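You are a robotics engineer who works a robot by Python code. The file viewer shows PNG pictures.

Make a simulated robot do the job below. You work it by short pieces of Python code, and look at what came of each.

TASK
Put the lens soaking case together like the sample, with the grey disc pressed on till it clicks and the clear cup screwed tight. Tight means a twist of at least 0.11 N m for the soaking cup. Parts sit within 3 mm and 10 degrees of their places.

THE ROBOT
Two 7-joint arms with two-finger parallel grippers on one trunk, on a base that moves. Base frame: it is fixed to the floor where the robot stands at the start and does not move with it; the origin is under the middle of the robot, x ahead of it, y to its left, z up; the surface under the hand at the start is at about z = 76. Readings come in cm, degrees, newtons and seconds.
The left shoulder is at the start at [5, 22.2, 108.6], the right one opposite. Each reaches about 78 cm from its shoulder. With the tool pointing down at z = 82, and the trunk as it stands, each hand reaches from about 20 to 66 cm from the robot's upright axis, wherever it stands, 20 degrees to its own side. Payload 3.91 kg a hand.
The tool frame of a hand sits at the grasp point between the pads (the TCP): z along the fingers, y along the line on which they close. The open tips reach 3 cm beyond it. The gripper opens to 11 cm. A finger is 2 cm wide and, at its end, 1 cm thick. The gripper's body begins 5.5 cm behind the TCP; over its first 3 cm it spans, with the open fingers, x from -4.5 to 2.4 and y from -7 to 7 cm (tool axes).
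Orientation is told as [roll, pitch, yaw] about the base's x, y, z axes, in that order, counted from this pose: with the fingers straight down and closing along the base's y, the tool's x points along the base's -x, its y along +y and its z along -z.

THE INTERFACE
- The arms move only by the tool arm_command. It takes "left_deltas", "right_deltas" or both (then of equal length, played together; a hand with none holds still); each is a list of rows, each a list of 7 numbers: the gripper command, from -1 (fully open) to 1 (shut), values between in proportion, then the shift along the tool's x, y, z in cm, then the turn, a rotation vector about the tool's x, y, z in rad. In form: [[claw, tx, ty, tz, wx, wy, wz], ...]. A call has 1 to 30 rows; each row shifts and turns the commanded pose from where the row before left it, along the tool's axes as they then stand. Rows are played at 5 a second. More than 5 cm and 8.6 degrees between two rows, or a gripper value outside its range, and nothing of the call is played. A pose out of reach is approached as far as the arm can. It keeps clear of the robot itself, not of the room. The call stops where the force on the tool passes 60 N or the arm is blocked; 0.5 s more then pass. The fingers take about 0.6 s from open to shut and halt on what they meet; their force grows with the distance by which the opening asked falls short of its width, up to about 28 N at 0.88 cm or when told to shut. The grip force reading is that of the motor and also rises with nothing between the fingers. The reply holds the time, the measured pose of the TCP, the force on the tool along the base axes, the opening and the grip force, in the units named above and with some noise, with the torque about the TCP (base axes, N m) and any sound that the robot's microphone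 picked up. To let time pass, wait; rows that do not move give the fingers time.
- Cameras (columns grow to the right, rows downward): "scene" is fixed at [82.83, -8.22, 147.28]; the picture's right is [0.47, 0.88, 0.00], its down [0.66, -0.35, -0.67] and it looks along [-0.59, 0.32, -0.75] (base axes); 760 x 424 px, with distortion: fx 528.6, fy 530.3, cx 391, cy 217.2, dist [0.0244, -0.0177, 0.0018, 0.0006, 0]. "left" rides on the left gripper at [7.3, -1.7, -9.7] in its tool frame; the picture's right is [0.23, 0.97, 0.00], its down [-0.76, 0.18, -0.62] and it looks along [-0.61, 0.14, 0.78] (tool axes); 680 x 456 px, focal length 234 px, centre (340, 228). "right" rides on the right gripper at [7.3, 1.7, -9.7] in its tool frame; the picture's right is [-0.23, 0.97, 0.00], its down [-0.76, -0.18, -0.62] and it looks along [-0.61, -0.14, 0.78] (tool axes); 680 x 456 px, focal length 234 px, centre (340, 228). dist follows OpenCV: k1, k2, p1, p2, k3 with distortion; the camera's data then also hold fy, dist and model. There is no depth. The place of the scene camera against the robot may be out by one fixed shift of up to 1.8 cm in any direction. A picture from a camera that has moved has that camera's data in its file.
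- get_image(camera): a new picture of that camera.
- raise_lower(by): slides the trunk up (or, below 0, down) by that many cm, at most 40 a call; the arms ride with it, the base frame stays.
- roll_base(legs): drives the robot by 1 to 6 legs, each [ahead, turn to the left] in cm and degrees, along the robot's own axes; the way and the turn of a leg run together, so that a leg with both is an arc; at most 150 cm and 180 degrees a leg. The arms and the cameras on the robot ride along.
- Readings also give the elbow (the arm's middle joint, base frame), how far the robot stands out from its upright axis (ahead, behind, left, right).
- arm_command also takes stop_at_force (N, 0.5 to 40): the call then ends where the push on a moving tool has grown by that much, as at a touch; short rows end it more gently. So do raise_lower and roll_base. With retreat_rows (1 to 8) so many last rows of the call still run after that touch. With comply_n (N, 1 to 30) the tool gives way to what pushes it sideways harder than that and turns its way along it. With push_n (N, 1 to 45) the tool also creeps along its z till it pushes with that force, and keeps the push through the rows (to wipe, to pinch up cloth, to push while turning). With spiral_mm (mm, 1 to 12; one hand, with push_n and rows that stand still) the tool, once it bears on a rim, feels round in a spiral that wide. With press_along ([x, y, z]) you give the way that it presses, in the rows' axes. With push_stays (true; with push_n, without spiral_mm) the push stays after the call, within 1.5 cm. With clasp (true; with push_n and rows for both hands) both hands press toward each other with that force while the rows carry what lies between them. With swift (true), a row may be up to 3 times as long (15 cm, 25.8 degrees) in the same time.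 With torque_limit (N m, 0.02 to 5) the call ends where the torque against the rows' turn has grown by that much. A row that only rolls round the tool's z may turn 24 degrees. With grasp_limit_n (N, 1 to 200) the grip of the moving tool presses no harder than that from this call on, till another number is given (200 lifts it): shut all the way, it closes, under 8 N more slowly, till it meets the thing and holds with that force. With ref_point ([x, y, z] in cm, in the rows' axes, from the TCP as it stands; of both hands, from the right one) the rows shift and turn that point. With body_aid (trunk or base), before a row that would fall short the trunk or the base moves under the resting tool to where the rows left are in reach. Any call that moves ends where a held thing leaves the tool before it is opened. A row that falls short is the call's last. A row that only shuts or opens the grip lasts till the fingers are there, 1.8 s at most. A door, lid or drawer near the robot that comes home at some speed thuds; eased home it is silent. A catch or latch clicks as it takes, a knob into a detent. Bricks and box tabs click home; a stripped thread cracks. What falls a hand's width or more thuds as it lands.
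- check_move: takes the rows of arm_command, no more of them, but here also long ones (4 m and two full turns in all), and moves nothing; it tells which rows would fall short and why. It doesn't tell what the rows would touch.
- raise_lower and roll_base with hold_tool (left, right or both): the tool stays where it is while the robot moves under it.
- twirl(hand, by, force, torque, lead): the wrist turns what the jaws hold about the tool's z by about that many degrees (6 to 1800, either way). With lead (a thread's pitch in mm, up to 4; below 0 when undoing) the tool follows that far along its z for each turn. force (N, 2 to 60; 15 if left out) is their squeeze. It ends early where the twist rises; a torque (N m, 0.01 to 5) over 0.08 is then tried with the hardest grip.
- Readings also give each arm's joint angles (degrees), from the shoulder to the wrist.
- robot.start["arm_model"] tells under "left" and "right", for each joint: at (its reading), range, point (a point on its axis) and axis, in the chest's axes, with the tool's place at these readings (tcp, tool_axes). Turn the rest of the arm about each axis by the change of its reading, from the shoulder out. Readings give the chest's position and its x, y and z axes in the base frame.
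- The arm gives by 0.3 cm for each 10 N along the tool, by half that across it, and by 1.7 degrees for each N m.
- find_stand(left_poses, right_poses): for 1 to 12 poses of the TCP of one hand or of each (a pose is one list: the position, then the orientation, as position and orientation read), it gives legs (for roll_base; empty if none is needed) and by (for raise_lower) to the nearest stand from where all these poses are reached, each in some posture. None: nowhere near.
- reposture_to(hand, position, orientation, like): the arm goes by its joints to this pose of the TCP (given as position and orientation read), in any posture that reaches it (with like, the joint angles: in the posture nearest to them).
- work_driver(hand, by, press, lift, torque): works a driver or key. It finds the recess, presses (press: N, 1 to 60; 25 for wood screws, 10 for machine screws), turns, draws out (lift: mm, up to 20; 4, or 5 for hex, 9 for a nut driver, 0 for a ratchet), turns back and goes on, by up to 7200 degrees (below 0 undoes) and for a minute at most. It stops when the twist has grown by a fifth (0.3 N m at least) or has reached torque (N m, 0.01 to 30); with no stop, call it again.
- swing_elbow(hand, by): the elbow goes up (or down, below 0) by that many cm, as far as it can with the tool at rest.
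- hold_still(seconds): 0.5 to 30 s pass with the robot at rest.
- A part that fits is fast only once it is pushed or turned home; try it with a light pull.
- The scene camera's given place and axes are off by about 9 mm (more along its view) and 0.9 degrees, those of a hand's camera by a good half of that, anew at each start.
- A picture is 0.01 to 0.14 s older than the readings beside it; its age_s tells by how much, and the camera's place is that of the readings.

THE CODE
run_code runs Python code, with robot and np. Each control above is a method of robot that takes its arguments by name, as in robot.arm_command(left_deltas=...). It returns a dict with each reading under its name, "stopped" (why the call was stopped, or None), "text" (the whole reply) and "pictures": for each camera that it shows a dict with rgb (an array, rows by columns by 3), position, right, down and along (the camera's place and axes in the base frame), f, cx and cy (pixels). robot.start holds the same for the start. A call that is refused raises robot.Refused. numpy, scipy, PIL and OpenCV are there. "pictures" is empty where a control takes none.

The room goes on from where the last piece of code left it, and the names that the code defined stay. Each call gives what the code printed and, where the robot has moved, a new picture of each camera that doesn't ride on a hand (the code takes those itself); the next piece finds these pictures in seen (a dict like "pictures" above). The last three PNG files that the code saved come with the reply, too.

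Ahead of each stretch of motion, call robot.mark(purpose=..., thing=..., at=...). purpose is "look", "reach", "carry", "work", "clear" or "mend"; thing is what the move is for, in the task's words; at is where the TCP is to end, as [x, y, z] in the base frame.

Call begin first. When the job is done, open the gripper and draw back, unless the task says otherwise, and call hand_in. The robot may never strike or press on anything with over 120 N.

Request:
begin()

```text
The code runs in /workdir/runs/start0.
time: 0.0
left_position: [29.5, 27.64, 110.33]
left_orientation: [-0.1, 0.0, 0.1]
left_wrist_force: [0.3, -0.5, -1.3]
left_moment: [-0.03, 0.0, -0.01]
left_gripper_width: 10.99
left_finger_force: 0.1
left_joint angles: [-1.4, 125.5, 30.8, 120.7, -45.5, 92.5, -137.8]
left_elbow: [7.32, 45.64, 126.42]
right_position: [45.49, -7.01, 102.97]
right_orientation: [0.1, 0.0, 0.0]
right_wrist_force: [0.7, 0.1, 0.3]
right_moment: [0.01, 0.04, 0.0]
right_gripper_width: 11.02
right_finger_force: 0.0
right_joint angles: [105.1, 22.9, -85.4, 86.9, -76.4, 101.0, -114.1]
right_elbow: [32.26, -32.11, 116.24]
trunk travel left (down, up): [-32.8, 15.5]
robot x, y, heading: [-0.28, -0.21, -0.2]
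stands out: [50.0, 29.3, 53.3, 38.2]
chest position: [0.05, 0.12, 108.63]
chest axes: [[1.0, 0.0, 0.0], [0.0, 1.0, 0.0], [0.0, 0.0, 1.0]]
at 0 s; pictures: scene
```

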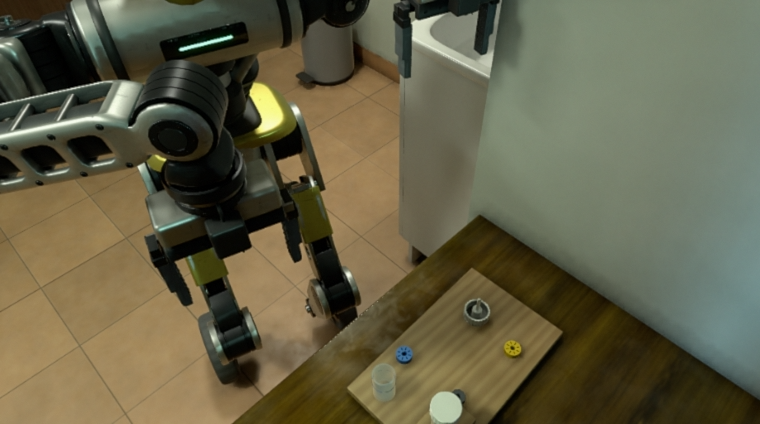

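```python
from PIL import Image
import cv2, json
print(robot.start.keys())
print(robot.start['arm_model'])
def save(p,name,box=None,s=1):
    im=Image.fromarray(p['rgb'])
    if box: im=im.crop(box)
    if s!=1: im=im.resize((int(im.width*s),int(im.height*s)),Image.BICUBIC)
    im.save(name)
r=robot.get_image(camera='scene'); print(r.keys())
P0=r['pictures']['scene']
print({k:v for k,v in P0.items() if k!='rgb'})
save(P0,'s.png',(330,250,580,424),5)
R0=robot.get_image(camera='right')['pictures']['right']
print({k:v for k,v in R0.items() if k!='rgb'})
save(R0,'r.png',None,2)
L0=robot.get_image(camera='left')['pictures']['left']
save(L0,'l.png',None,2)
```

```text
dict_keys(['stopped', 'text', 'time', 'left_position', 'left_orientation', 'left_wrist_force', 'left_moment', 'left_gripper_width', 'left_finger_force', 'left_joint angles', 'left_elbow', 'right_position', 'right_orientation', 'right_wrist_force', 'right_moment', 'right_gripper_width', 'right_finger_force', 'right_joint angles', 'right_elbow', 'trunk travel left (down, up)', 'robot x, y, heading', 'stands out', 'chest position', 'chest axes', 'pictures', 'arm_model'])
{'left': {'at': [-1.41, 125.48, 30.78, 120.66, -45.46, 92.53, -137.82], 'range': [[-66.0, 170.0], [-23.0, 147.0], [-147.0, 147.0], [2.0, 144.0], [-164.0, 164.0], [-115.0, 115.0], [-172.0, 172.0]], 'point': [[5.0, 15.78, 0.0], [5.0, 22.22, 0.0], [5.13, 29.49, 5.18], [7.16, 45.86, 18.06], [14.9, 40.78, 19.87], [29.39, 27.64, 20.74], [29.4, 27.64, 15.24]], 'axis': [[0.0, -1.0, 0.0], [0.9997, 0.0, -0.0246], [-0.0143, -0.8143, -0.5802], [0.4944, 0.4986, -0.712], [-0.7403, 0.6708, -0.0443], [0.6715, 0.741, 0.0001], [-0.0002, 0.0001, 1.0]], 'slides': [False, False, False, False, False, False, False], 'tcp': [29.4, 27.64, 1.74], 'tool_axes': [[-1.0, -0.0001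, -0.0002], [-0.0001, 1.0, -0.0001], [0.0002, -0.0001, -1.0]]}, 'right': {'at': [105.14, 22.95, -85.4, 86.9, -76.42, 100.99, -114.12], 'range': [[-66.0, 170.0], [-23.0, 147.0], [-147.0, 147.0], [2.0, 144.0], [-164.0, 164.0], [-115.0, 115.0], [-172.0, 172.0]], 'point': [[5.0, -15.78, 0.0], [5.0, -22.22, 0.0], [12.94, -25.71, 2.15], [32.16, -31.99, 7.52], [37.6, -24.62, 9.74], [45.47, -7.08, 13.5], [45.47, -7.08, 8.0]], 'axis': [[0.0, -1.0, 0.0], [0.2612, 0.0, -0.9653], [0.8889, -0.3899, 0.2405], [-0.2905, -0.0738, 0.954], [0.4018, 0.8954, 0.1916], [-0.9124, 0.4094, 0.0001], [0.0004, 0.0009, -1.0]], 'slides': [False, False, False, False, False, False, False], 'tcp': [45.48, -7.06, -5.5], 'tool_axes': [[-1.0, 0.0008, -0.0003], [0.0008, 1.0, 0.0009], [0.0004, 0.0009, -1.0]]}}
dict_keys(['stopped', 'text', 'taken', 'pictures'])
{'position': array([ 82.83,  -8.22, 147.28]), 'right': array([0.4742, 0.8804, 0.    ]), 'down': array([ 0.6572, -0.354 , -0.6654]), 'along': array([-0.5859,  0.3155, -0.7465]), 'f': 528.6, 'cx': 391.0, 'cy': 217.2, 'fy': 530.3, 'dist': array([ 0.0244, -0.0177,  0.0018,  0.0006,  0.    ]), 'model': 'radial', 'age_s': 0.122}
{'position': array([ 38.31,  -5.38, 112.8 ]), 'right': array([ 2.286e-01,  9.736e-01, -2.000e-04]), 'down': array([ 0.7607, -0.1786,  0.624 ]), 'along': array([ 0.6075, -0.1428, -0.7814]), 'f': 234.4, 'cx': 340.0, 'cy': 228.0, 'age_s': 0.119}
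at 0 s; pictures: s.png, r.png, l.png
```

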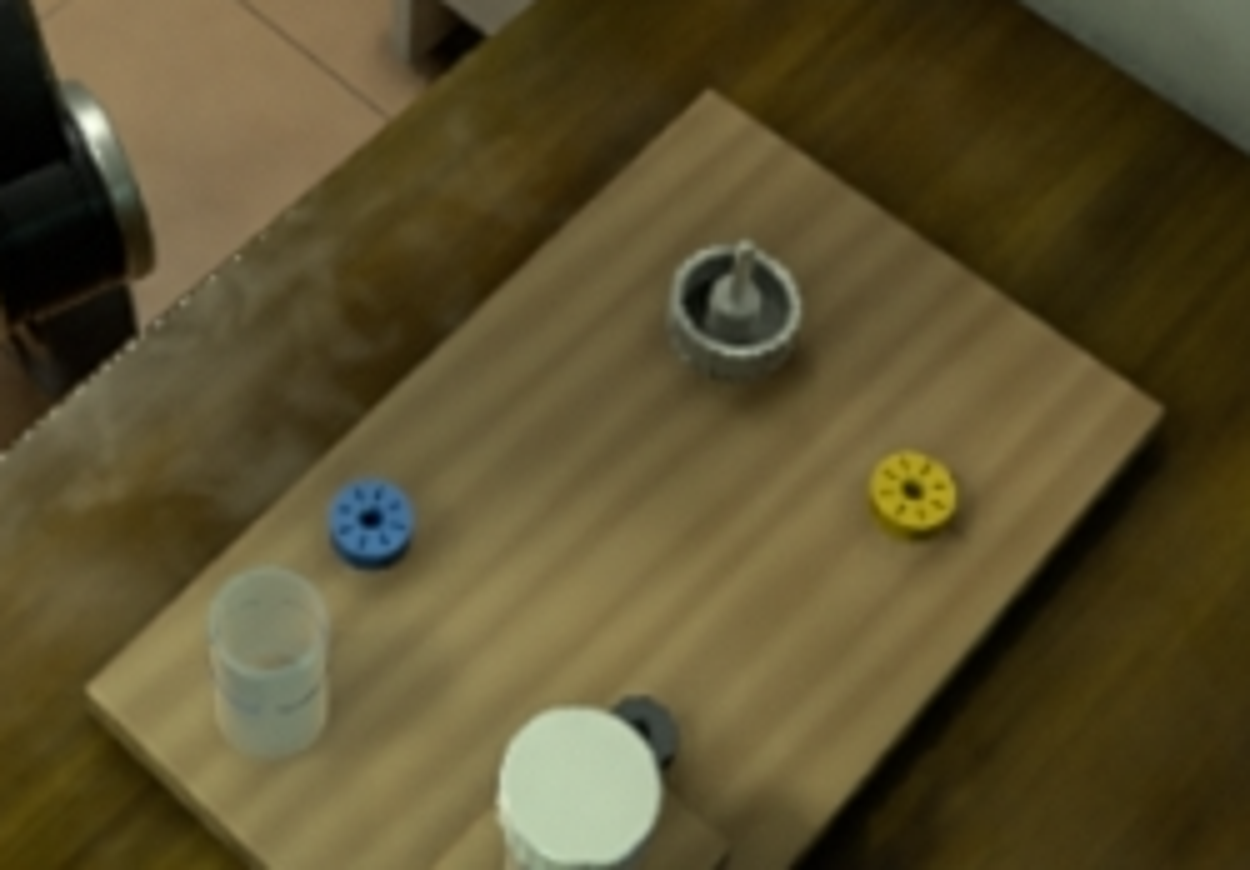

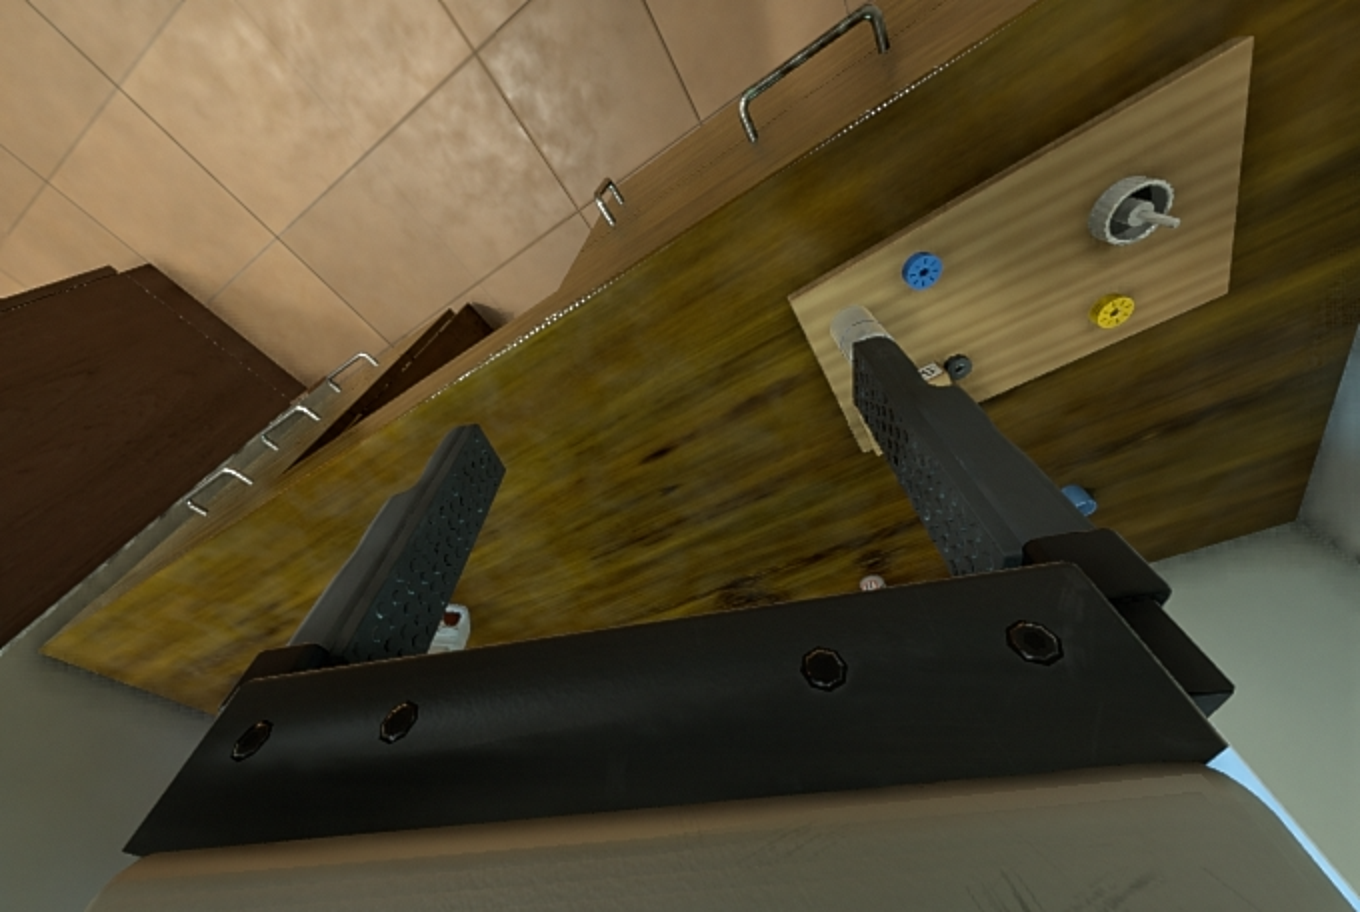

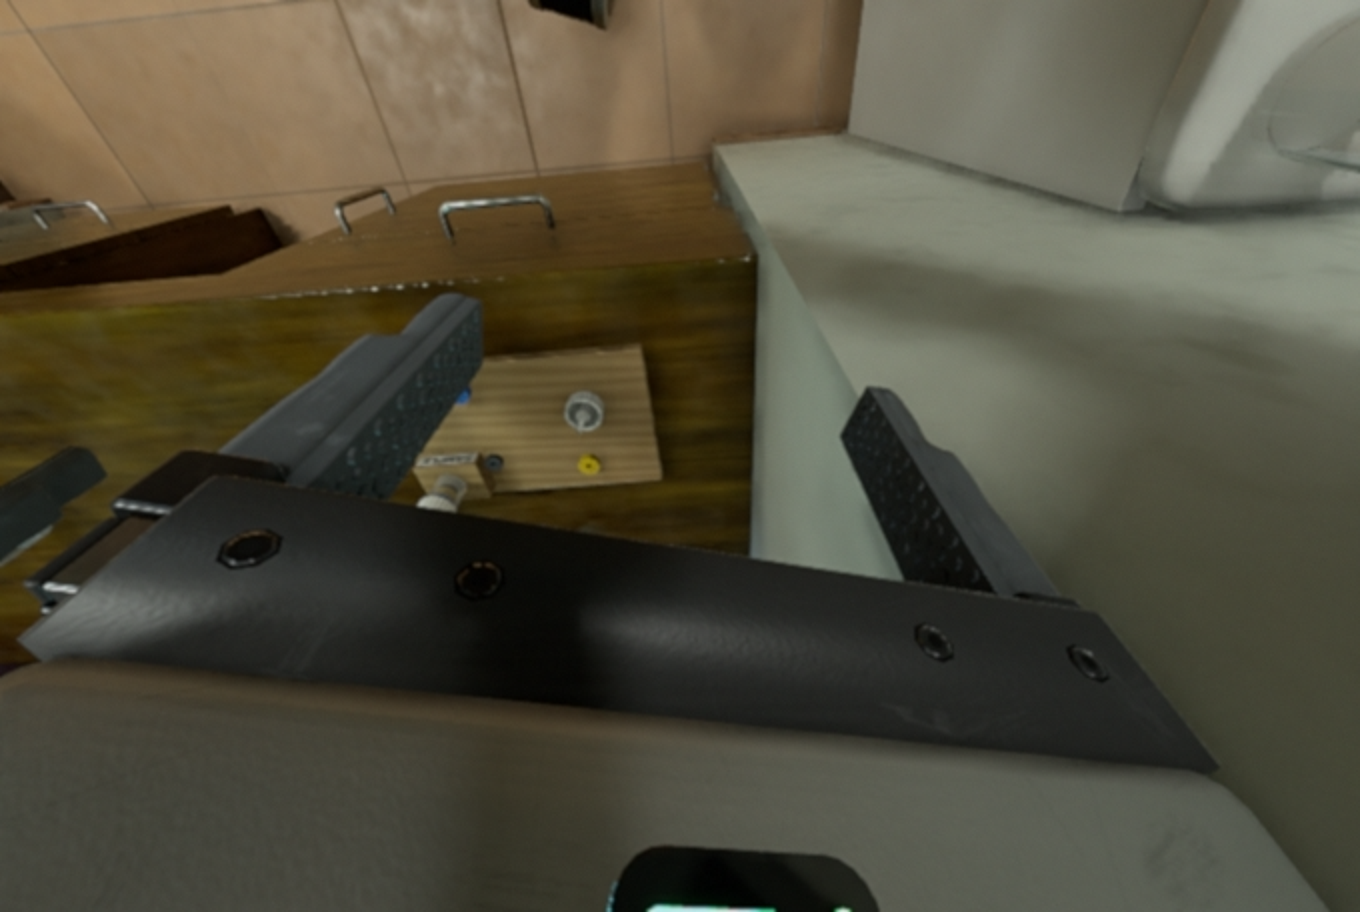

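```python
def ray(p,u,v):
    if 'dist' in p:
        K=np.array([[p['f'],0,p['cx']],[0,p['fy'],p['cy']],[0,0,1]])
        x,y=cv2.undistortPoints(np.array([[[u,v]]],float),K,np.array(p['dist']))[0,0]
    else:
        x=(u-p['cx'])/p['f']; y=(v-p['cy'])/p['f']
    d=np.array(p['along'])+x*np.array(p['right'])+y*np.array(p['down'])
    return np.array(p['position'],float),d/np.linalg.norm(d)
def hit(p,u,v,z):
    o,d=ray(p,u,v); return o+d*(z-o[2])/d[2]
def proj(p,X):
    X=np.atleast_2d(np.array(X,float))-np.array(p['position'])
    c=np.stack([X@p['right'],X@p['down'],X@p['along']],1)
    if 'dist' in p:
        K=np.array([[p['f'],0,p['cx']],[0,p['fy'],p['cy']],[0,0,1]])
        return cv2.projectPoints(c,np.zeros(3),np.zeros(3),K,np.array(p['dist']))[0][:,0]
    return np.stack([p['cx']+p['f']*c[:,0]/c[:,2],p['cy']+p['f']*c[:,1]/c[:,2]],1)
def tri(obs):
    A=np.zeros((3,3));b=np.zeros(3);rs=[]
    for p,u,v in obs:
        o,d=ray(p,u,v);M=np.eye(3)-np.outer(d,d);A+=M;b+=M@o;rs.append((o,M))
    X=np.linalg.solve(A,b)
    return X,[round(float(np.linalg.norm(M@(X-o))),2) for o,M in rs]
np.set_printoptions(precision=2,suppress=True)
S=lambda x,y:(P0,330+x/5,250+y/5)
Rr=lambda x,y:(R0,x/2,y/2)
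Ll=lambda x,y:(L0,x/2,y/2)
print('corner',tri([S(710,90),Rr(1252,37),Ll(641,346)]))
print('corner2',tri([S(1163,407),Rr(1228,292),Ll(661,478)]))
print('corner3',tri([S(87,690),Rr(789,298)]))
print('yellow',tri([S(912,489),Rr(1114,312),Ll(589,465)]))
print('blue',tri([S(371,517),Rr(924,272)]))
print('grey',tri([S(640,729),Rr(959,367),Ll(494,464)]))
print('stem',tri([S(745,245),Rr(1177,223)]))
print('cup top',hit(*S(268,618),82.5),hit(*S(272,715),77.5))
print('sample',tri([S(580,785),Ll(437,510)]))
save(R0,'r.png',(400,60,640,240),6)
save(L0,'l.png',(190,160,350,270),8)
save(P0,'s.png',(350,330,500,424),8)
```

```text
corner (array([43.59, 27.34, 76.62]), [0.68, 0.34, 0.68])
corner2 (array([59.85, 32.6 , 77.06]), [0.5, 0.27, 0.43])
corner3 (array([52.75,  0.47, 77.44]), [0.72, 0.72])
yellow (array([58.88, 23.83, 78.15]), [0.58, 0.37, 0.46])
blue (array([52.58,  9.71, 78.53]), [0.56, 0.56])
grey (array([61.09, 13.04, 78.26]), [0.63, 0.42, 0.4])
stem (array([51.69, 22.87, 81.74]), [0.34, 0.34])
cup top [55.37  5.47 82.5 ] [55.75  5.33 77.5 ]
sample (array([63.25,  9.2 , 84.47]), [0.55, 0.55])
at 0 s; pictures: r.png, l.png, s.png
```

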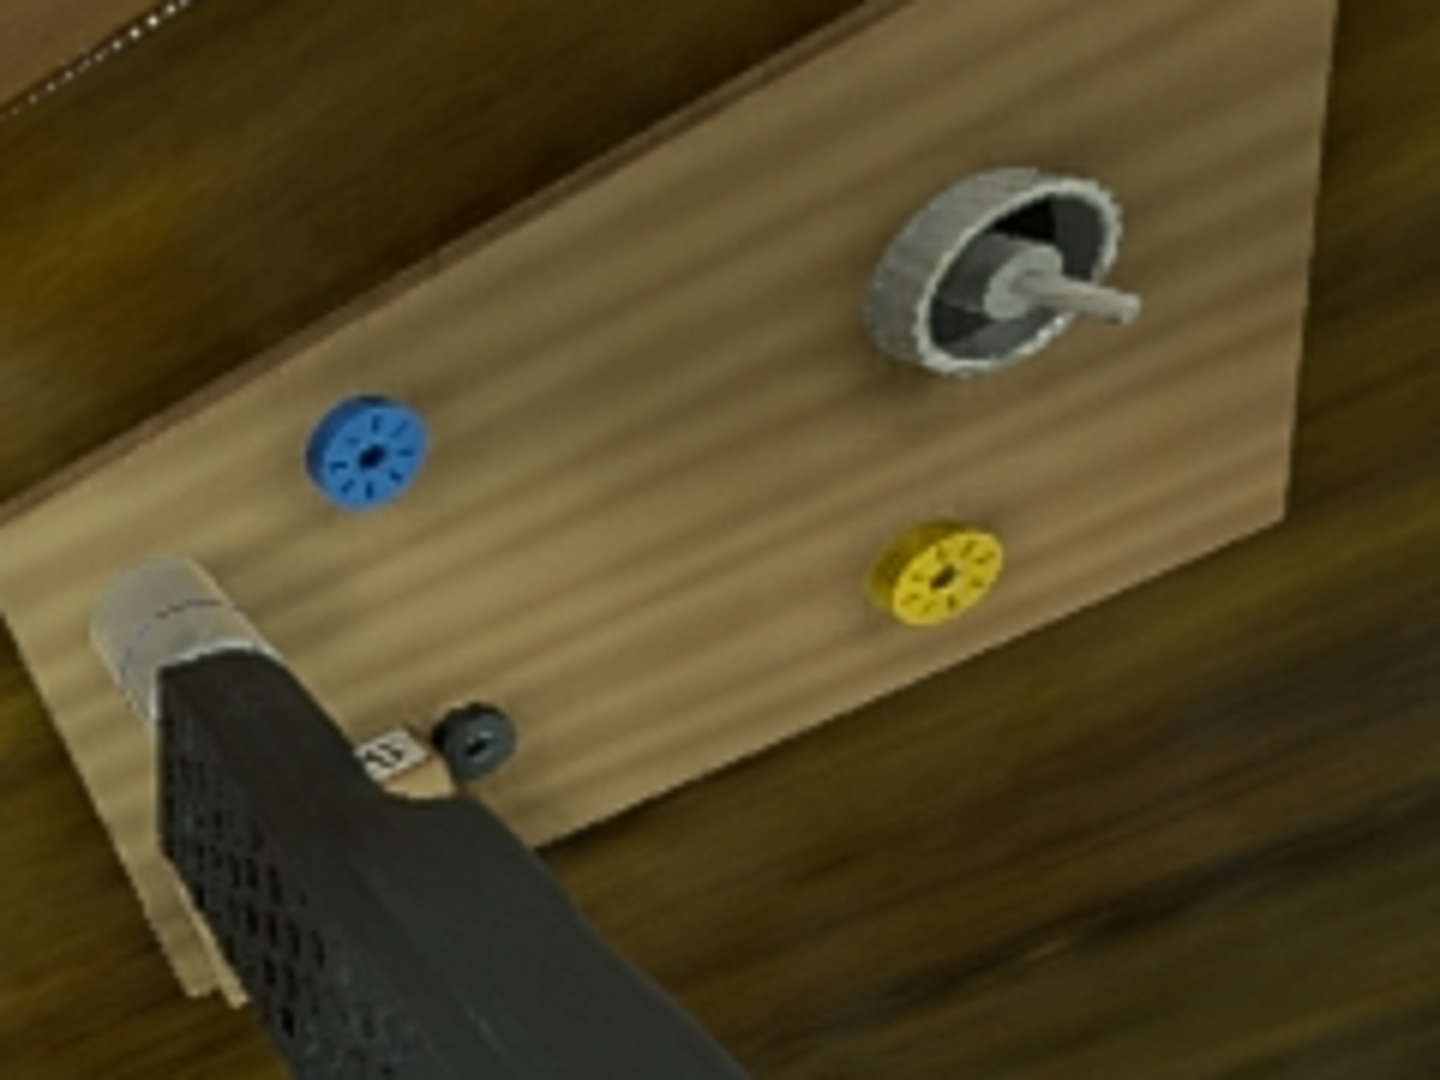

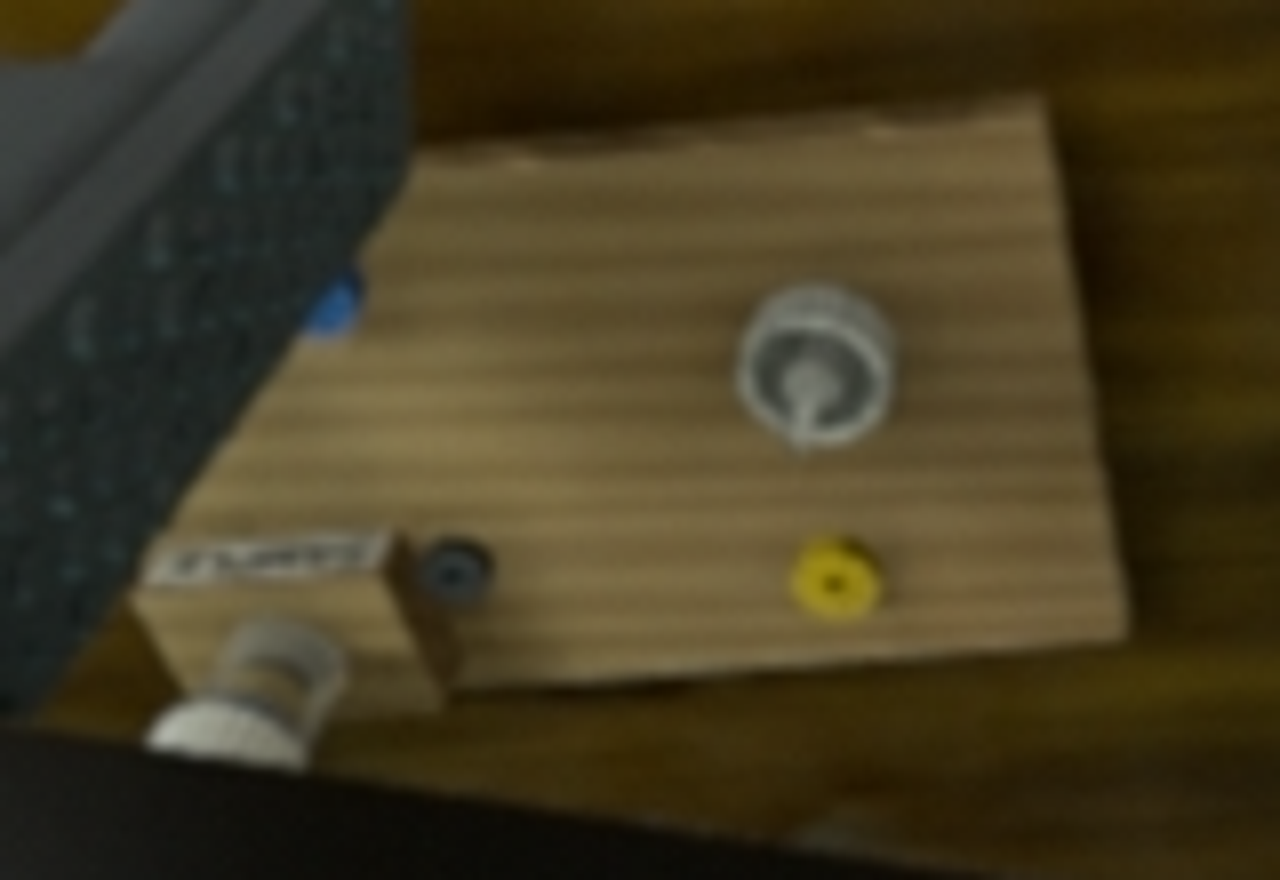

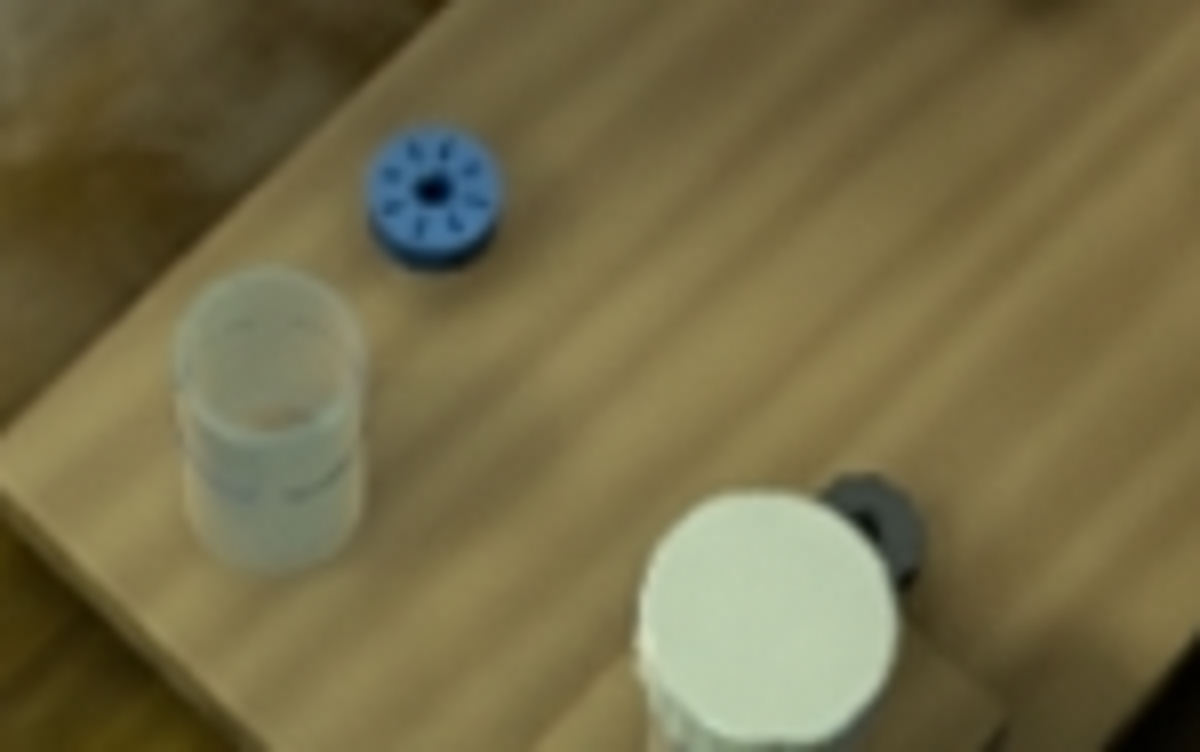

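```python
from scipy.spatial.transform import Rotation as Rot, Slerp
def avg(cam,n=8):
    ps=[robot.get_image(camera=cam)['pictures'][cam] for _ in range(n)]
    p=dict(ps[0]); a=np.mean([q['rgb'].astype(float) for q in ps],0)
    p['f32']=a; p['rgb']=np.clip(a+.5,0,255).astype(np.uint8)
    for k in ['position','right','down','along']: p[k]=np.mean([q[k] for q in ps],0)
    return p
P0=avg('scene',12);L0=avg('left',12);R0=avg('right',12)
print('wall corner',hit(P0,480,215,76),hit(L0,755/2,257/2,76))
print('wall far',hit(P0,759,401,76),hit(L0,750/2,550/2,76),hit(R0,1298/2,520/2,76))
print('table edge',hit(P0,233,423,76),hit(L0,0,315/2,76),hit(R0,1035/2,0,76),hit(R0,500/2,352/2,76))
def enh(p,name,box,s,sharp=1.0,sig=1.2,gain=1.3):
    a=p['f32'] if 'f32' in p else p['rgb'].astype(float)
    a=a+sharp*(a-cv2.GaussianBlur(a,(0,0),sig))
    a=a[box[1]:box[3],box[0]:box[2]]
    a=cv2.resize(a,None,fx=s,fy=s,interpolation=cv2.INTER_CUBIC)
    Image.fromarray(np.clip(a*gain,0,255).astype(np.uint8)).save(name)
enh(L0,'l.png',(200,220,260,265),18,2.0,1.3,1.7)
enh(P0,'s.png',(365,355,475,424),12,1.0,1.2,1.2)
Rb=np.diag([-1.,1,-1])
def RofO(o): return Rot.from_euler('xyz',o,degrees=True).as_matrix()@Rb
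def OofR(R): return Rot.from_matrix(R@Rb.T).as_euler('xyz',degrees=True)
def row(p0,R0_,p1,R1,g): return [g]+list(R0_.T@(np.array(p1)-p0))+list(Rot.from_matrix(R0_.T@R1).as_rotvec())
st=robot.start
for h in ['left','right']:
  for t in [(52.5,9.7,80.5),(51.7,22.9,85),(61,13,80.5)]:
    c=robot.check_move(**{h+'_deltas':[row(np.array(st[h+'_position']),RofO(st[h+'_orientation']),t,RofO([0,0,0]),-1)]})
    print(h,t,c)
```

```text
wall corner [34.06 36.35 76.  ] [32.54 35.31 76.  ]
wall far [80.3  50.38 76.  ] [70.86 47.65 76.  ] [91.82 53.6  76.  ]
table edge [ 49.17 -14.1   76.  ] [ 54.35 -34.34  76.  ] [39.39 14.98 76.  ] [ 52.35 -24.47  76.  ]
left (52.5, 9.7, 80.5) {'stopped': None, 'text': 'left hand would fall short: row 1 (row 1: joint 1, 2 at its end (1 is at the shoulder); short by 12.5 cm and 0.0 degrees; another posture of the arm reaches the last pose; with body_aid the robot looks for a place from which the rows are in reach)', 'left hand would fall short': 'row 1 (row 1: joint 1, 2 at its end (1 is at the shoulder); short by 12.5 cm and 0.0 degrees; another posture of the arm reaches the last pose; with body_aid the robot looks for a place from which the rows are in reach)', 'pictures': {}}
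left (51.7, 22.9, 85) {'stopped': None, 'text': 'left hand would fall short: row 1 (row 1: joint 1, 2 at its end (1 is at the shoulder); short by 1.2 cm and 0.0 degrees; another posture of the arm reaches the last pose; with body_aid the robot looks for a place from which the rows are in reach)', 'left hand would fall short': 'row 1 (row 1: joint 1, 2 at its end (1 is at the shoulder); short by 1.2 cm and 0.0 degrees; another posture of the arm reaches the last pose; with body_aid the robot looks for a place from which the rows are in reach)', 'pictures': {}}
left (61, 13, 80.5) {'stopped': None, 'text': 'left hand would fall short: row 1 (row 1: joint 1, 2 at its end (1 is at the shoulder); short by 16.3 cm and 0.0 degrees; another posture of the arm reaches the last pose; with body_aid the robot looks for a place from which the rows are in reach)', 'left hand would fall short': 'row 1 (row 1: joint 1, 2 at its end (1 is at the shoulder); short by 16.3 cm and 0.0 degrees; another posture of the arm reaches the last pose; with body_aid the robot looks for a place from which the rows are in reach)', 'pictures': {}}
right (52.5, 9.7, 80.5) {'stopped': None, 'text': 'every row is in reach', 'every row is in reach': '', 'pictures': {}}
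right (51.7, 22.9, 85) {'stopped': None, 'text': 'right hand would fall short: row 1 (row 1: joint 2 at its end (1 is at the shoulder); short by 10.7 cm and 0.0 degrees; no clear posture reaches the last pose from here; with body_aid the robot looks for a place from which the rows are in reach)', 'right hand would fall short': 'row 1 (row 1: joint 2 at its end (1 is at the shoulder); short by 10.7 cm and 0.0 degrees; no clear posture reaches the last pose from here; with body_aid the robot looks for a place from which the rows are in reach)', 'pictures': {}}
right (61, 13, 80.5) {'stopped': None, 'text': 'right hand would fall short: row 1 (row 1: joint 2 at its end (1 is at the shoulder); short by 10.7 cm and 0.0 degrees; no clear posture reaches the last pose from here; it does with the base 20.0 cm ahead and 0.0 to the left; with body_aid the robot looks for a place from which the rows are in reach)', 'right hand would fall short': 'row 1 (row 1: joint 2 at its end (1 is at the shoulder); short by 10.7 cm and 0.0 degrees; no clear posture reaches the last pose from here; it does with the base 20.0 cm ahead and 0.0 to the left; with body_aid the robot looks for a place from which the rows are in reach)', 'pictures': {}}
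at 0 s; pictures: scene, l.png, s.png
```

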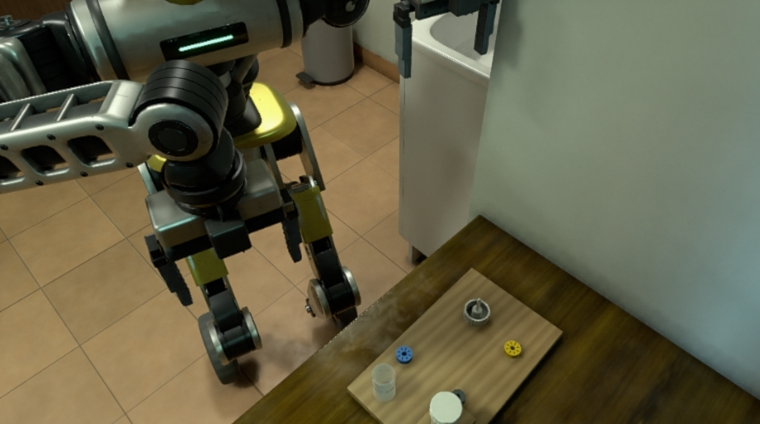

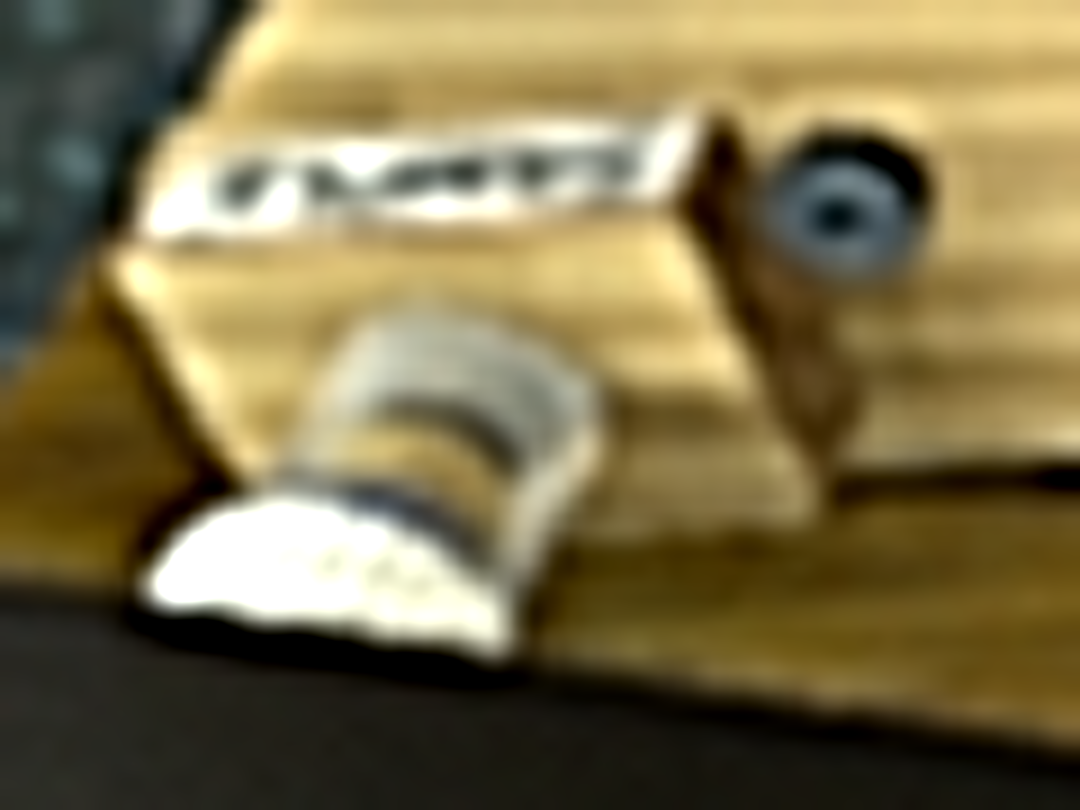

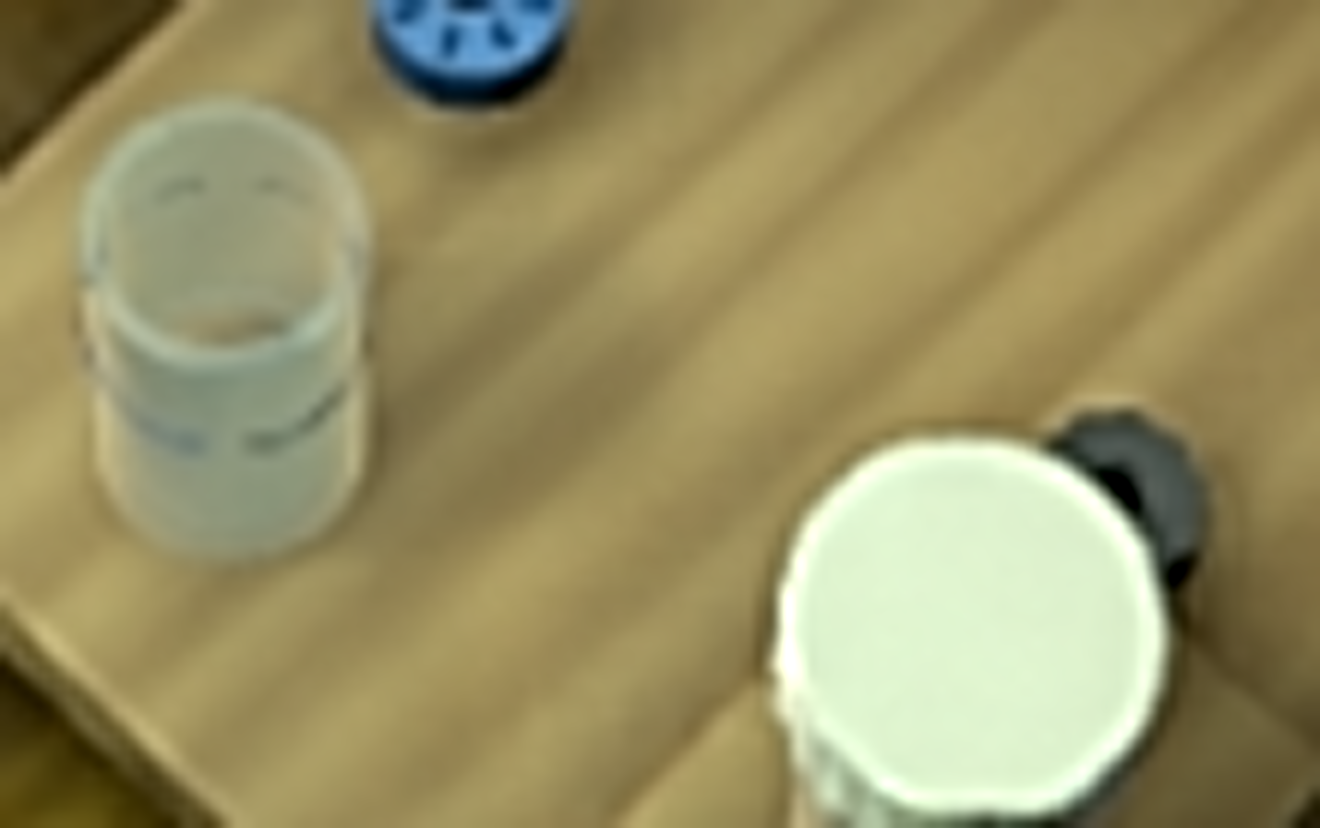

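```python
enh(P0,'s.png',(130,0,560,424),3,0.8,1.2,1.5)
enh(L0,'l.png',(0,0,480,180),3,1.0,1.3,1.6)
enh(R0,'r.png',(0,0,480,300),3,0.3,1.3,1.7)
print('wheel R',hit(P0,225,380,0),hit(P0,222,345,8),'wheel L',hit(P0,345,322,0),hit(P0,342,292,8))
print('wall floor corner',hit(L0,713/2,146/2,0),'sink',hit(L0,848/2,130/2,0),hit(P0,415,265,0),hit(P0,400,235,10))
print('bin',hit(P0,325,80,0))
print('drawer handle',tri([Ll(548,200),Rr(874,8)]),tri([Ll(444,207),Rr(744,100)]))
print('door handle',tri([Ll(384,192),Rr(611,180)]),tri([Ll(337,206),Rr(597,192)]))
```

```text
wheel R [  0.07 -18.74   0.  ] [ -6.23 -15.88   8.  ] wheel L [-0.65 20.17  0.  ] [-6.23 22.3   8.  ]
wall floor corner [30.84 35.29  0.  ] sink [21.63 62.26  0.  ] [-9.44 50.87  0.  ] [-16.41  48.67  10.  ]
bin [-126.17   67.98    0.  ]
drawer handle (array([37.11, 12.66, 54.85]), [0.18, 0.18]) (array([40.84,  0.25, 55.3 ]), [0.29, 0.29])
door handle (array([ 46.92, -17.99,  33.17]), [0.14, 0.14]) (array([ 46.37, -17.93,  46.63]), [0.04, 0.04])
at 0 s; pictures: s.png, l.png, r.png
```

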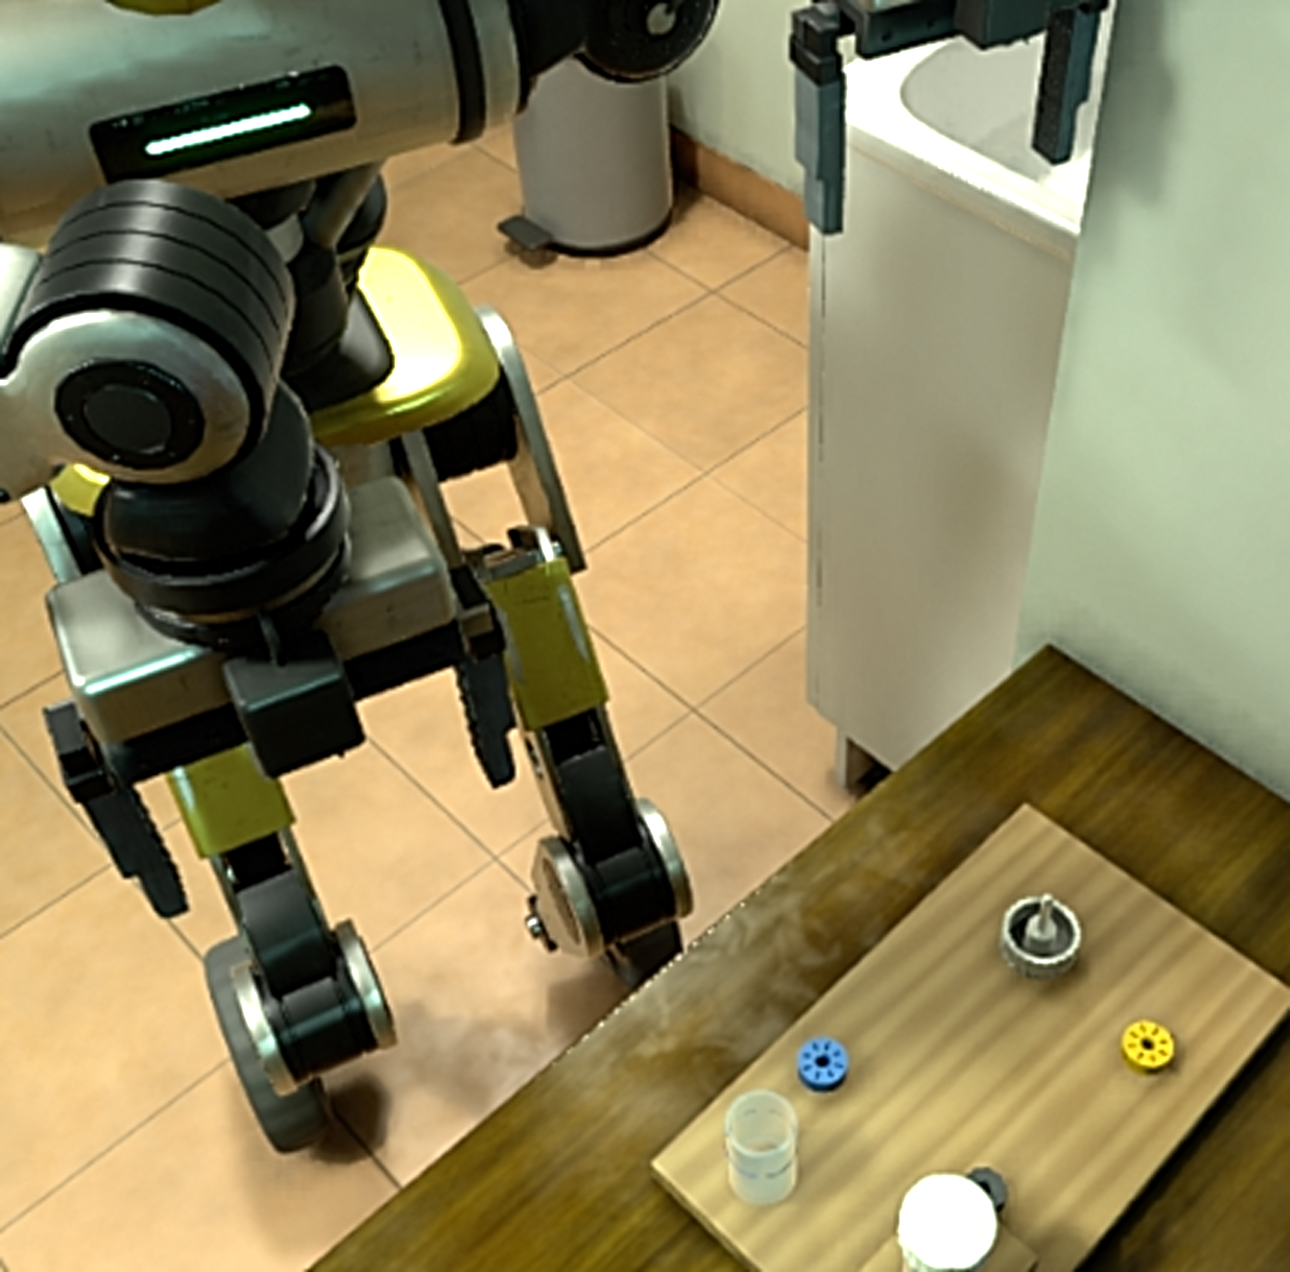

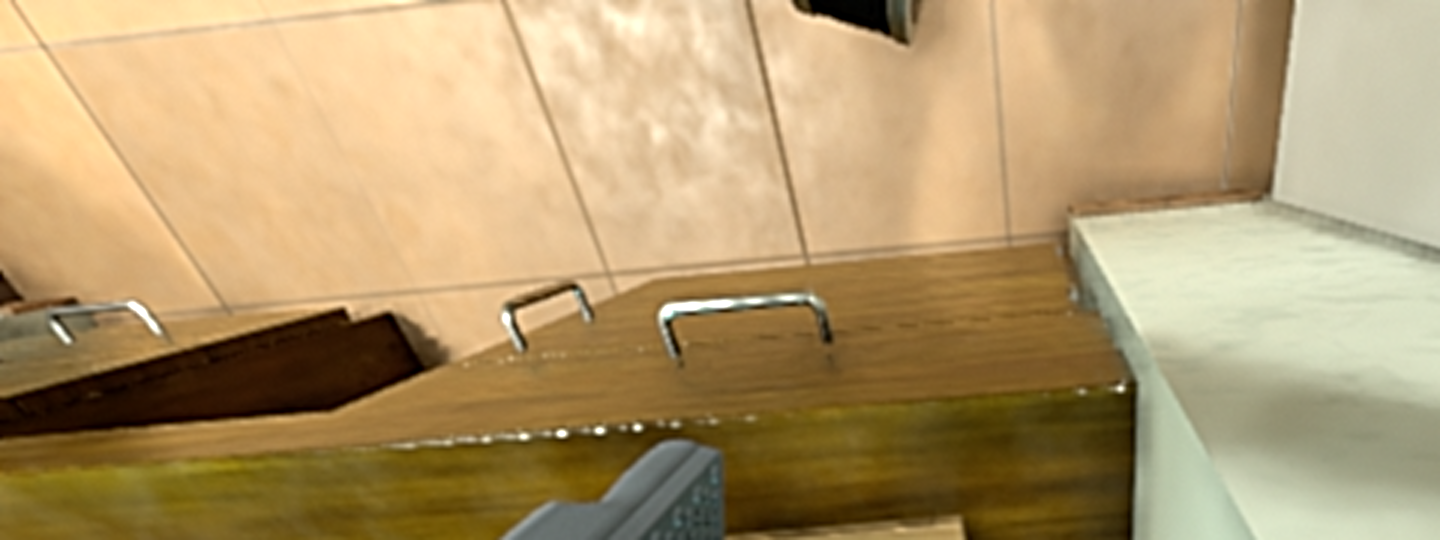

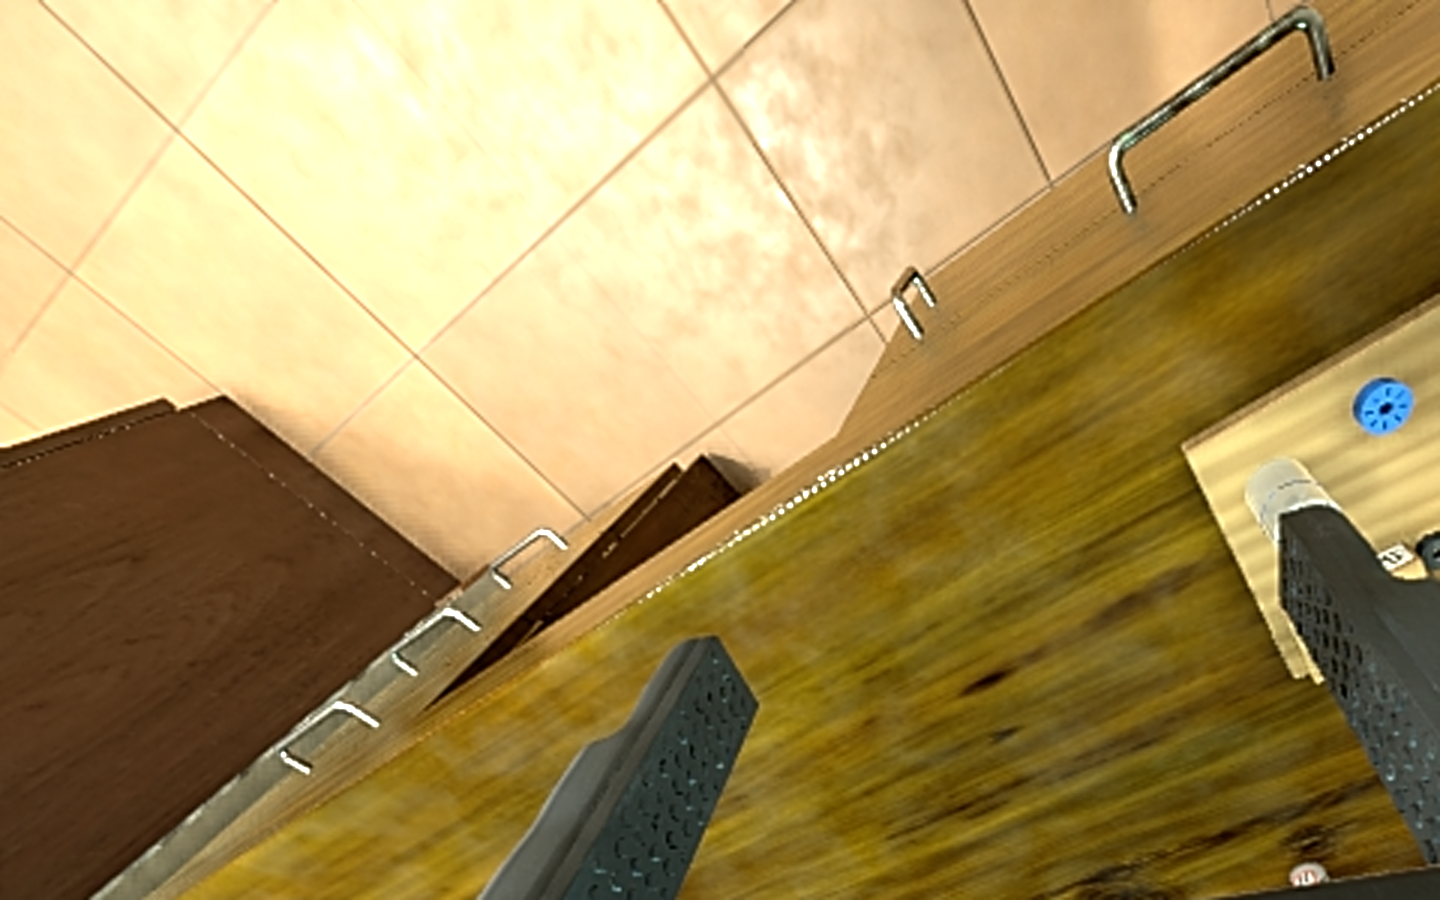

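```python
from scipy.optimize import least_squares
print('knee',tri([(P0,130+640/3,900/3),(L0,860/3,15/3)]))
AM=robot.start['arm_model']
def fk(h,q):
    m=AM[h];R=np.eye(3);t=np.zeros(3);pts=[]
    for i in range(7):
        p=np.array(m['point'][i]);a=np.array(m['axis'][i]);a=a/np.linalg.norm(a)
        pts.append(R@p+t)
        Ri=Rot.from_rotvec(a*np.radians(q[i]-m['at'][i])).as_matrix()
        t=R@(p-Ri@p)+t;R=R@Ri
    return R@np.array(m['tcp'])+t,R@np.array(m['tool_axes']).T,pts
def Rz(d): return Rot.from_euler('z',d,degrees=True).as_matrix()
def ik(h,p,R,q0,base=(0,0,0),zc=108.6,w=0.02,qref=None):
    B=Rz(base[2]);c=np.array([base[0],base[1],zc])
    pl=B.T@(np.array(p)-c);Rl=B.T@R
    rg=np.array(AM[h]['range']);q0=np.clip(q0,rg[:,0]+.1,rg[:,1]-.1)
    qref=q0 if qref is None else np.array(qref)
    def f(q):
        a,b,_=fk(h,q)
        return np.r_[a-pl,30*Rot.from_matrix(b.T@Rl).as_rotvec(),w*(q-qref)]
    s=least_squares(f,q0,bounds=(rg[:,0],rg[:,1]),max_nfev=60)
    pts=[B@x+c for x in fk(h,s.x)[2]]
    return s.x,np.linalg.norm(s.fun[:6]),pts
def Rside(yaw,th,roll=0): return Rz(yaw)@RofO([0,-(90-th),0])@Rz(roll)
print(Rside(0,30))
def arc(d,a):
    r=np.radians(a); return (d*np.sin(r)/r,d*(1-np.cos(r))/r,a)
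qR=np.array(AM['right']['at']);qLn=np.array([40,20,60,80,0,20,0.])
for leg in [(4,35),(7,27),(9,20),(11,14)]:
    b=arc(*leg);print('leg',leg,np.round(b,1))
    for nm,p in dict(blue=(52.6,9.7,80.3),yel=(58.9,23.8,80.3),grey=(61,13,80.3),cap=(51.7,22.9,83),cup=(55.5,5.4,85)).items():
        q,e,pts=ik('right',p,RofO([0,0,-73]),qR,b);print('  R',nm,q.round(0),round(e,2),pts[3].round(0))
    for nm,p,yw in [('cap',(51.7,22.9,78.2),17),('cap',(51.7,22.9,78.2),0),('cup',(55.5,5.4,78.4),17),('cup',(55.5,5.4,78.4),-10),('cup',(55.5,5.4,78.4),-30)]:
        R=Rside(yw,30);best=None
        for q0 in ([40,20,60,80,0,20,0.],[40,20,-60,80,0,20,0.],[40,20,60,80,-60,20,-120.],[40,20,60,80,60,-20,120.]):
            q,e,pts=ik('left',np.array(p)-2.5*R[:,2],R,np.array(q0),b)
            if best is None or e<best[1]: best=(q,e,pts)
        q,e,pts=best;print('  L',nm,yw,q.round(0),round(e,2),pts[3].round(0))
```

```text
knee (array([18.93, 12.97, 44.88]), [0.79, 0.79])
[[-0.5   0.    0.87]
 [ 0.    1.    0.  ]
 [-0.87  0.   -0.5 ]]
leg (4, 35) [ 3.8  1.2 35. ]
  R blue [ 81.  47. -95.  99. -98.  79. -19.] 0.15 [ 50. -18. 105.]
  R yel [ 83.  15. -97.  50. -90.  79. -37.] 0.09 [ 48.  -2. 105.]
  R grey [ 83.  36. -97.  72. -92.  78. -36.] 0.11 [ 50. -13. 105.]
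  R cap [ 86.  22. -96.  75. -92.  82. -19.] 0.13 [ 49.  -5. 106.]
  R cup [ 88.  55. -96. 101. -92.  83. -26.] 0.14 [ 49. -22. 108.]
  L cap 17 [ 15. -12. -41.  91. -25. -55.  29.] 0.11 [ 6. 21. 81.]
  L cap 0 [ 26.   5. -51.  94.   3. -50.  24.] 0.11 [ 6. 31. 82.]
  L cup 17 [ 40. -23. -80.  66. -20. -70.  72.] 0.7 [17. 21. 88.]
  L cup -10 [ 25. -17. -57.  77.  -7. -47.  22.] 0.1 [12. 21. 84.]
  L cup -30 [ 20. -23. -37.  75.  22. -50. -31.] 0.07 [11. 18. 84.]
leg (7, 27) [ 6.7  1.6 27. ]
  R blue [ 80.  36. -94.  97. -99.  81. -17.] 0.15 [ 51. -19. 104.]
  R yel [ 83.   3. -97.  46. -90.  79. -37.] 0.09 [ 47.  -2. 105.]
  R grey [ 83.  26. -96.  71. -93.  79. -34.] 0.11 [ 51. -13. 105.]
  R cap [ 86.  10. -96.  72. -92.  82. -18.] 0.12 [ 49.  -6. 106.]
  R cup [ 87.  44. -95. 100. -93.  84. -24.] 0.14 [ 50. -23. 107.]
  L cap 17 [  4.  -7. -35. 105. -28. -58.  26.] 0.12 [ 7. 21. 79.]
  L cap 0 [ 16.  13. -44. 108.  -2. -54.  26.] 0.12 [ 7. 33. 81.]
  L cup 17 [ 15. -23. -57.  79. -46. -67.  53.] 0.17 [14. 16. 83.]
  L cup -10 [ 17. -10. -53.  92. -13. -53.  23.] 0.11 [13. 22. 81.]
  L cup -30 [ 14. -12. -38.  91.  18. -53. -21.] 0.09 [12. 21. 81.]
leg (9, 20) [ 8.8  1.6 20. ]
  R blue [  80.   26.  -94.   94. -100.   82.  -18.] 0.14 [ 51. -19. 104.]
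  R yel [ 82.  -9. -98.  38. -89.  80. -40.] 0.12 [ 46.  -2. 104.]
  R grey [ 83.  15. -97.  66. -93.  79. -35.] 0.1 [ 50. -13. 105.]
  R cap [ 86.  -0. -97.  66. -91.  82. -20.] 0.11 [ 48.  -5. 106.]
  R cup [ 87.  34. -95.  97. -93.  84. -24.] 0.13 [ 50. -23. 107.]
  L cap 17 [ -4.  -6. -29. 115. -30. -58.  24.] 0.12 [ 7. 20. 79.]
  L cap 0 [  7.  18. -37. 118.  -5. -56.  27.] 0.13 [ 8. 34. 80.]
  L cup 17 [  4. -22. -49.  90. -53. -65.  47.] 0.15 [13. 14. 82.]
  L cup -10 [ 11.  -5. -49. 102. -17. -56.  23.] 0.12 [14. 23. 80.]
  L cup -30 [  9.  -5. -36. 102.  15. -54. -15.] 0.11 [13. 23. 80.]
leg (11, 14) [10.9  1.3 14. ]
  R blue [  80.   17.  -95.   92. -100.   83.  -18.] 0.14 [ 50. -19. 103.]
  R yel [ 81. -20. -99.  30. -89.  80. -43.] 0.21 [ 44.  -1. 104.]
  R grey [ 83.   6. -97.  63. -93.  80. -36.] 0.1 [ 50. -13. 105.]
  R cap [ 86.  -9. -98.  62. -91.  82. -22.] 0.11 [ 48.  -5. 106.]
  R cup [ 87.  25. -95.  95. -93.  84. -23.] 0.13 [ 51. -23. 107.]
  L cap 17 [-13.  -7. -22. 123. -32. -56.  21.] 0.12 [ 7. 19. 80.]
  L cap 0 [ -4.  21. -28. 126.  -8. -56.  27.] 0.13 [ 8. 33. 80.]
  L cup 17 [ -2. -19. -46.  98. -57. -66.  46.] 0.15 [14. 13. 81.]
  L cup -10 [  3.  -2. -45. 111. -20. -58.  23.] 0.12 [14. 23. 79.]
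  L cup -30 [  4.   0. -33. 112.  13. -55. -11.] 0.12 [14. 24. 79.]
at 0 s; pictures: none, as the robot has not moved
```

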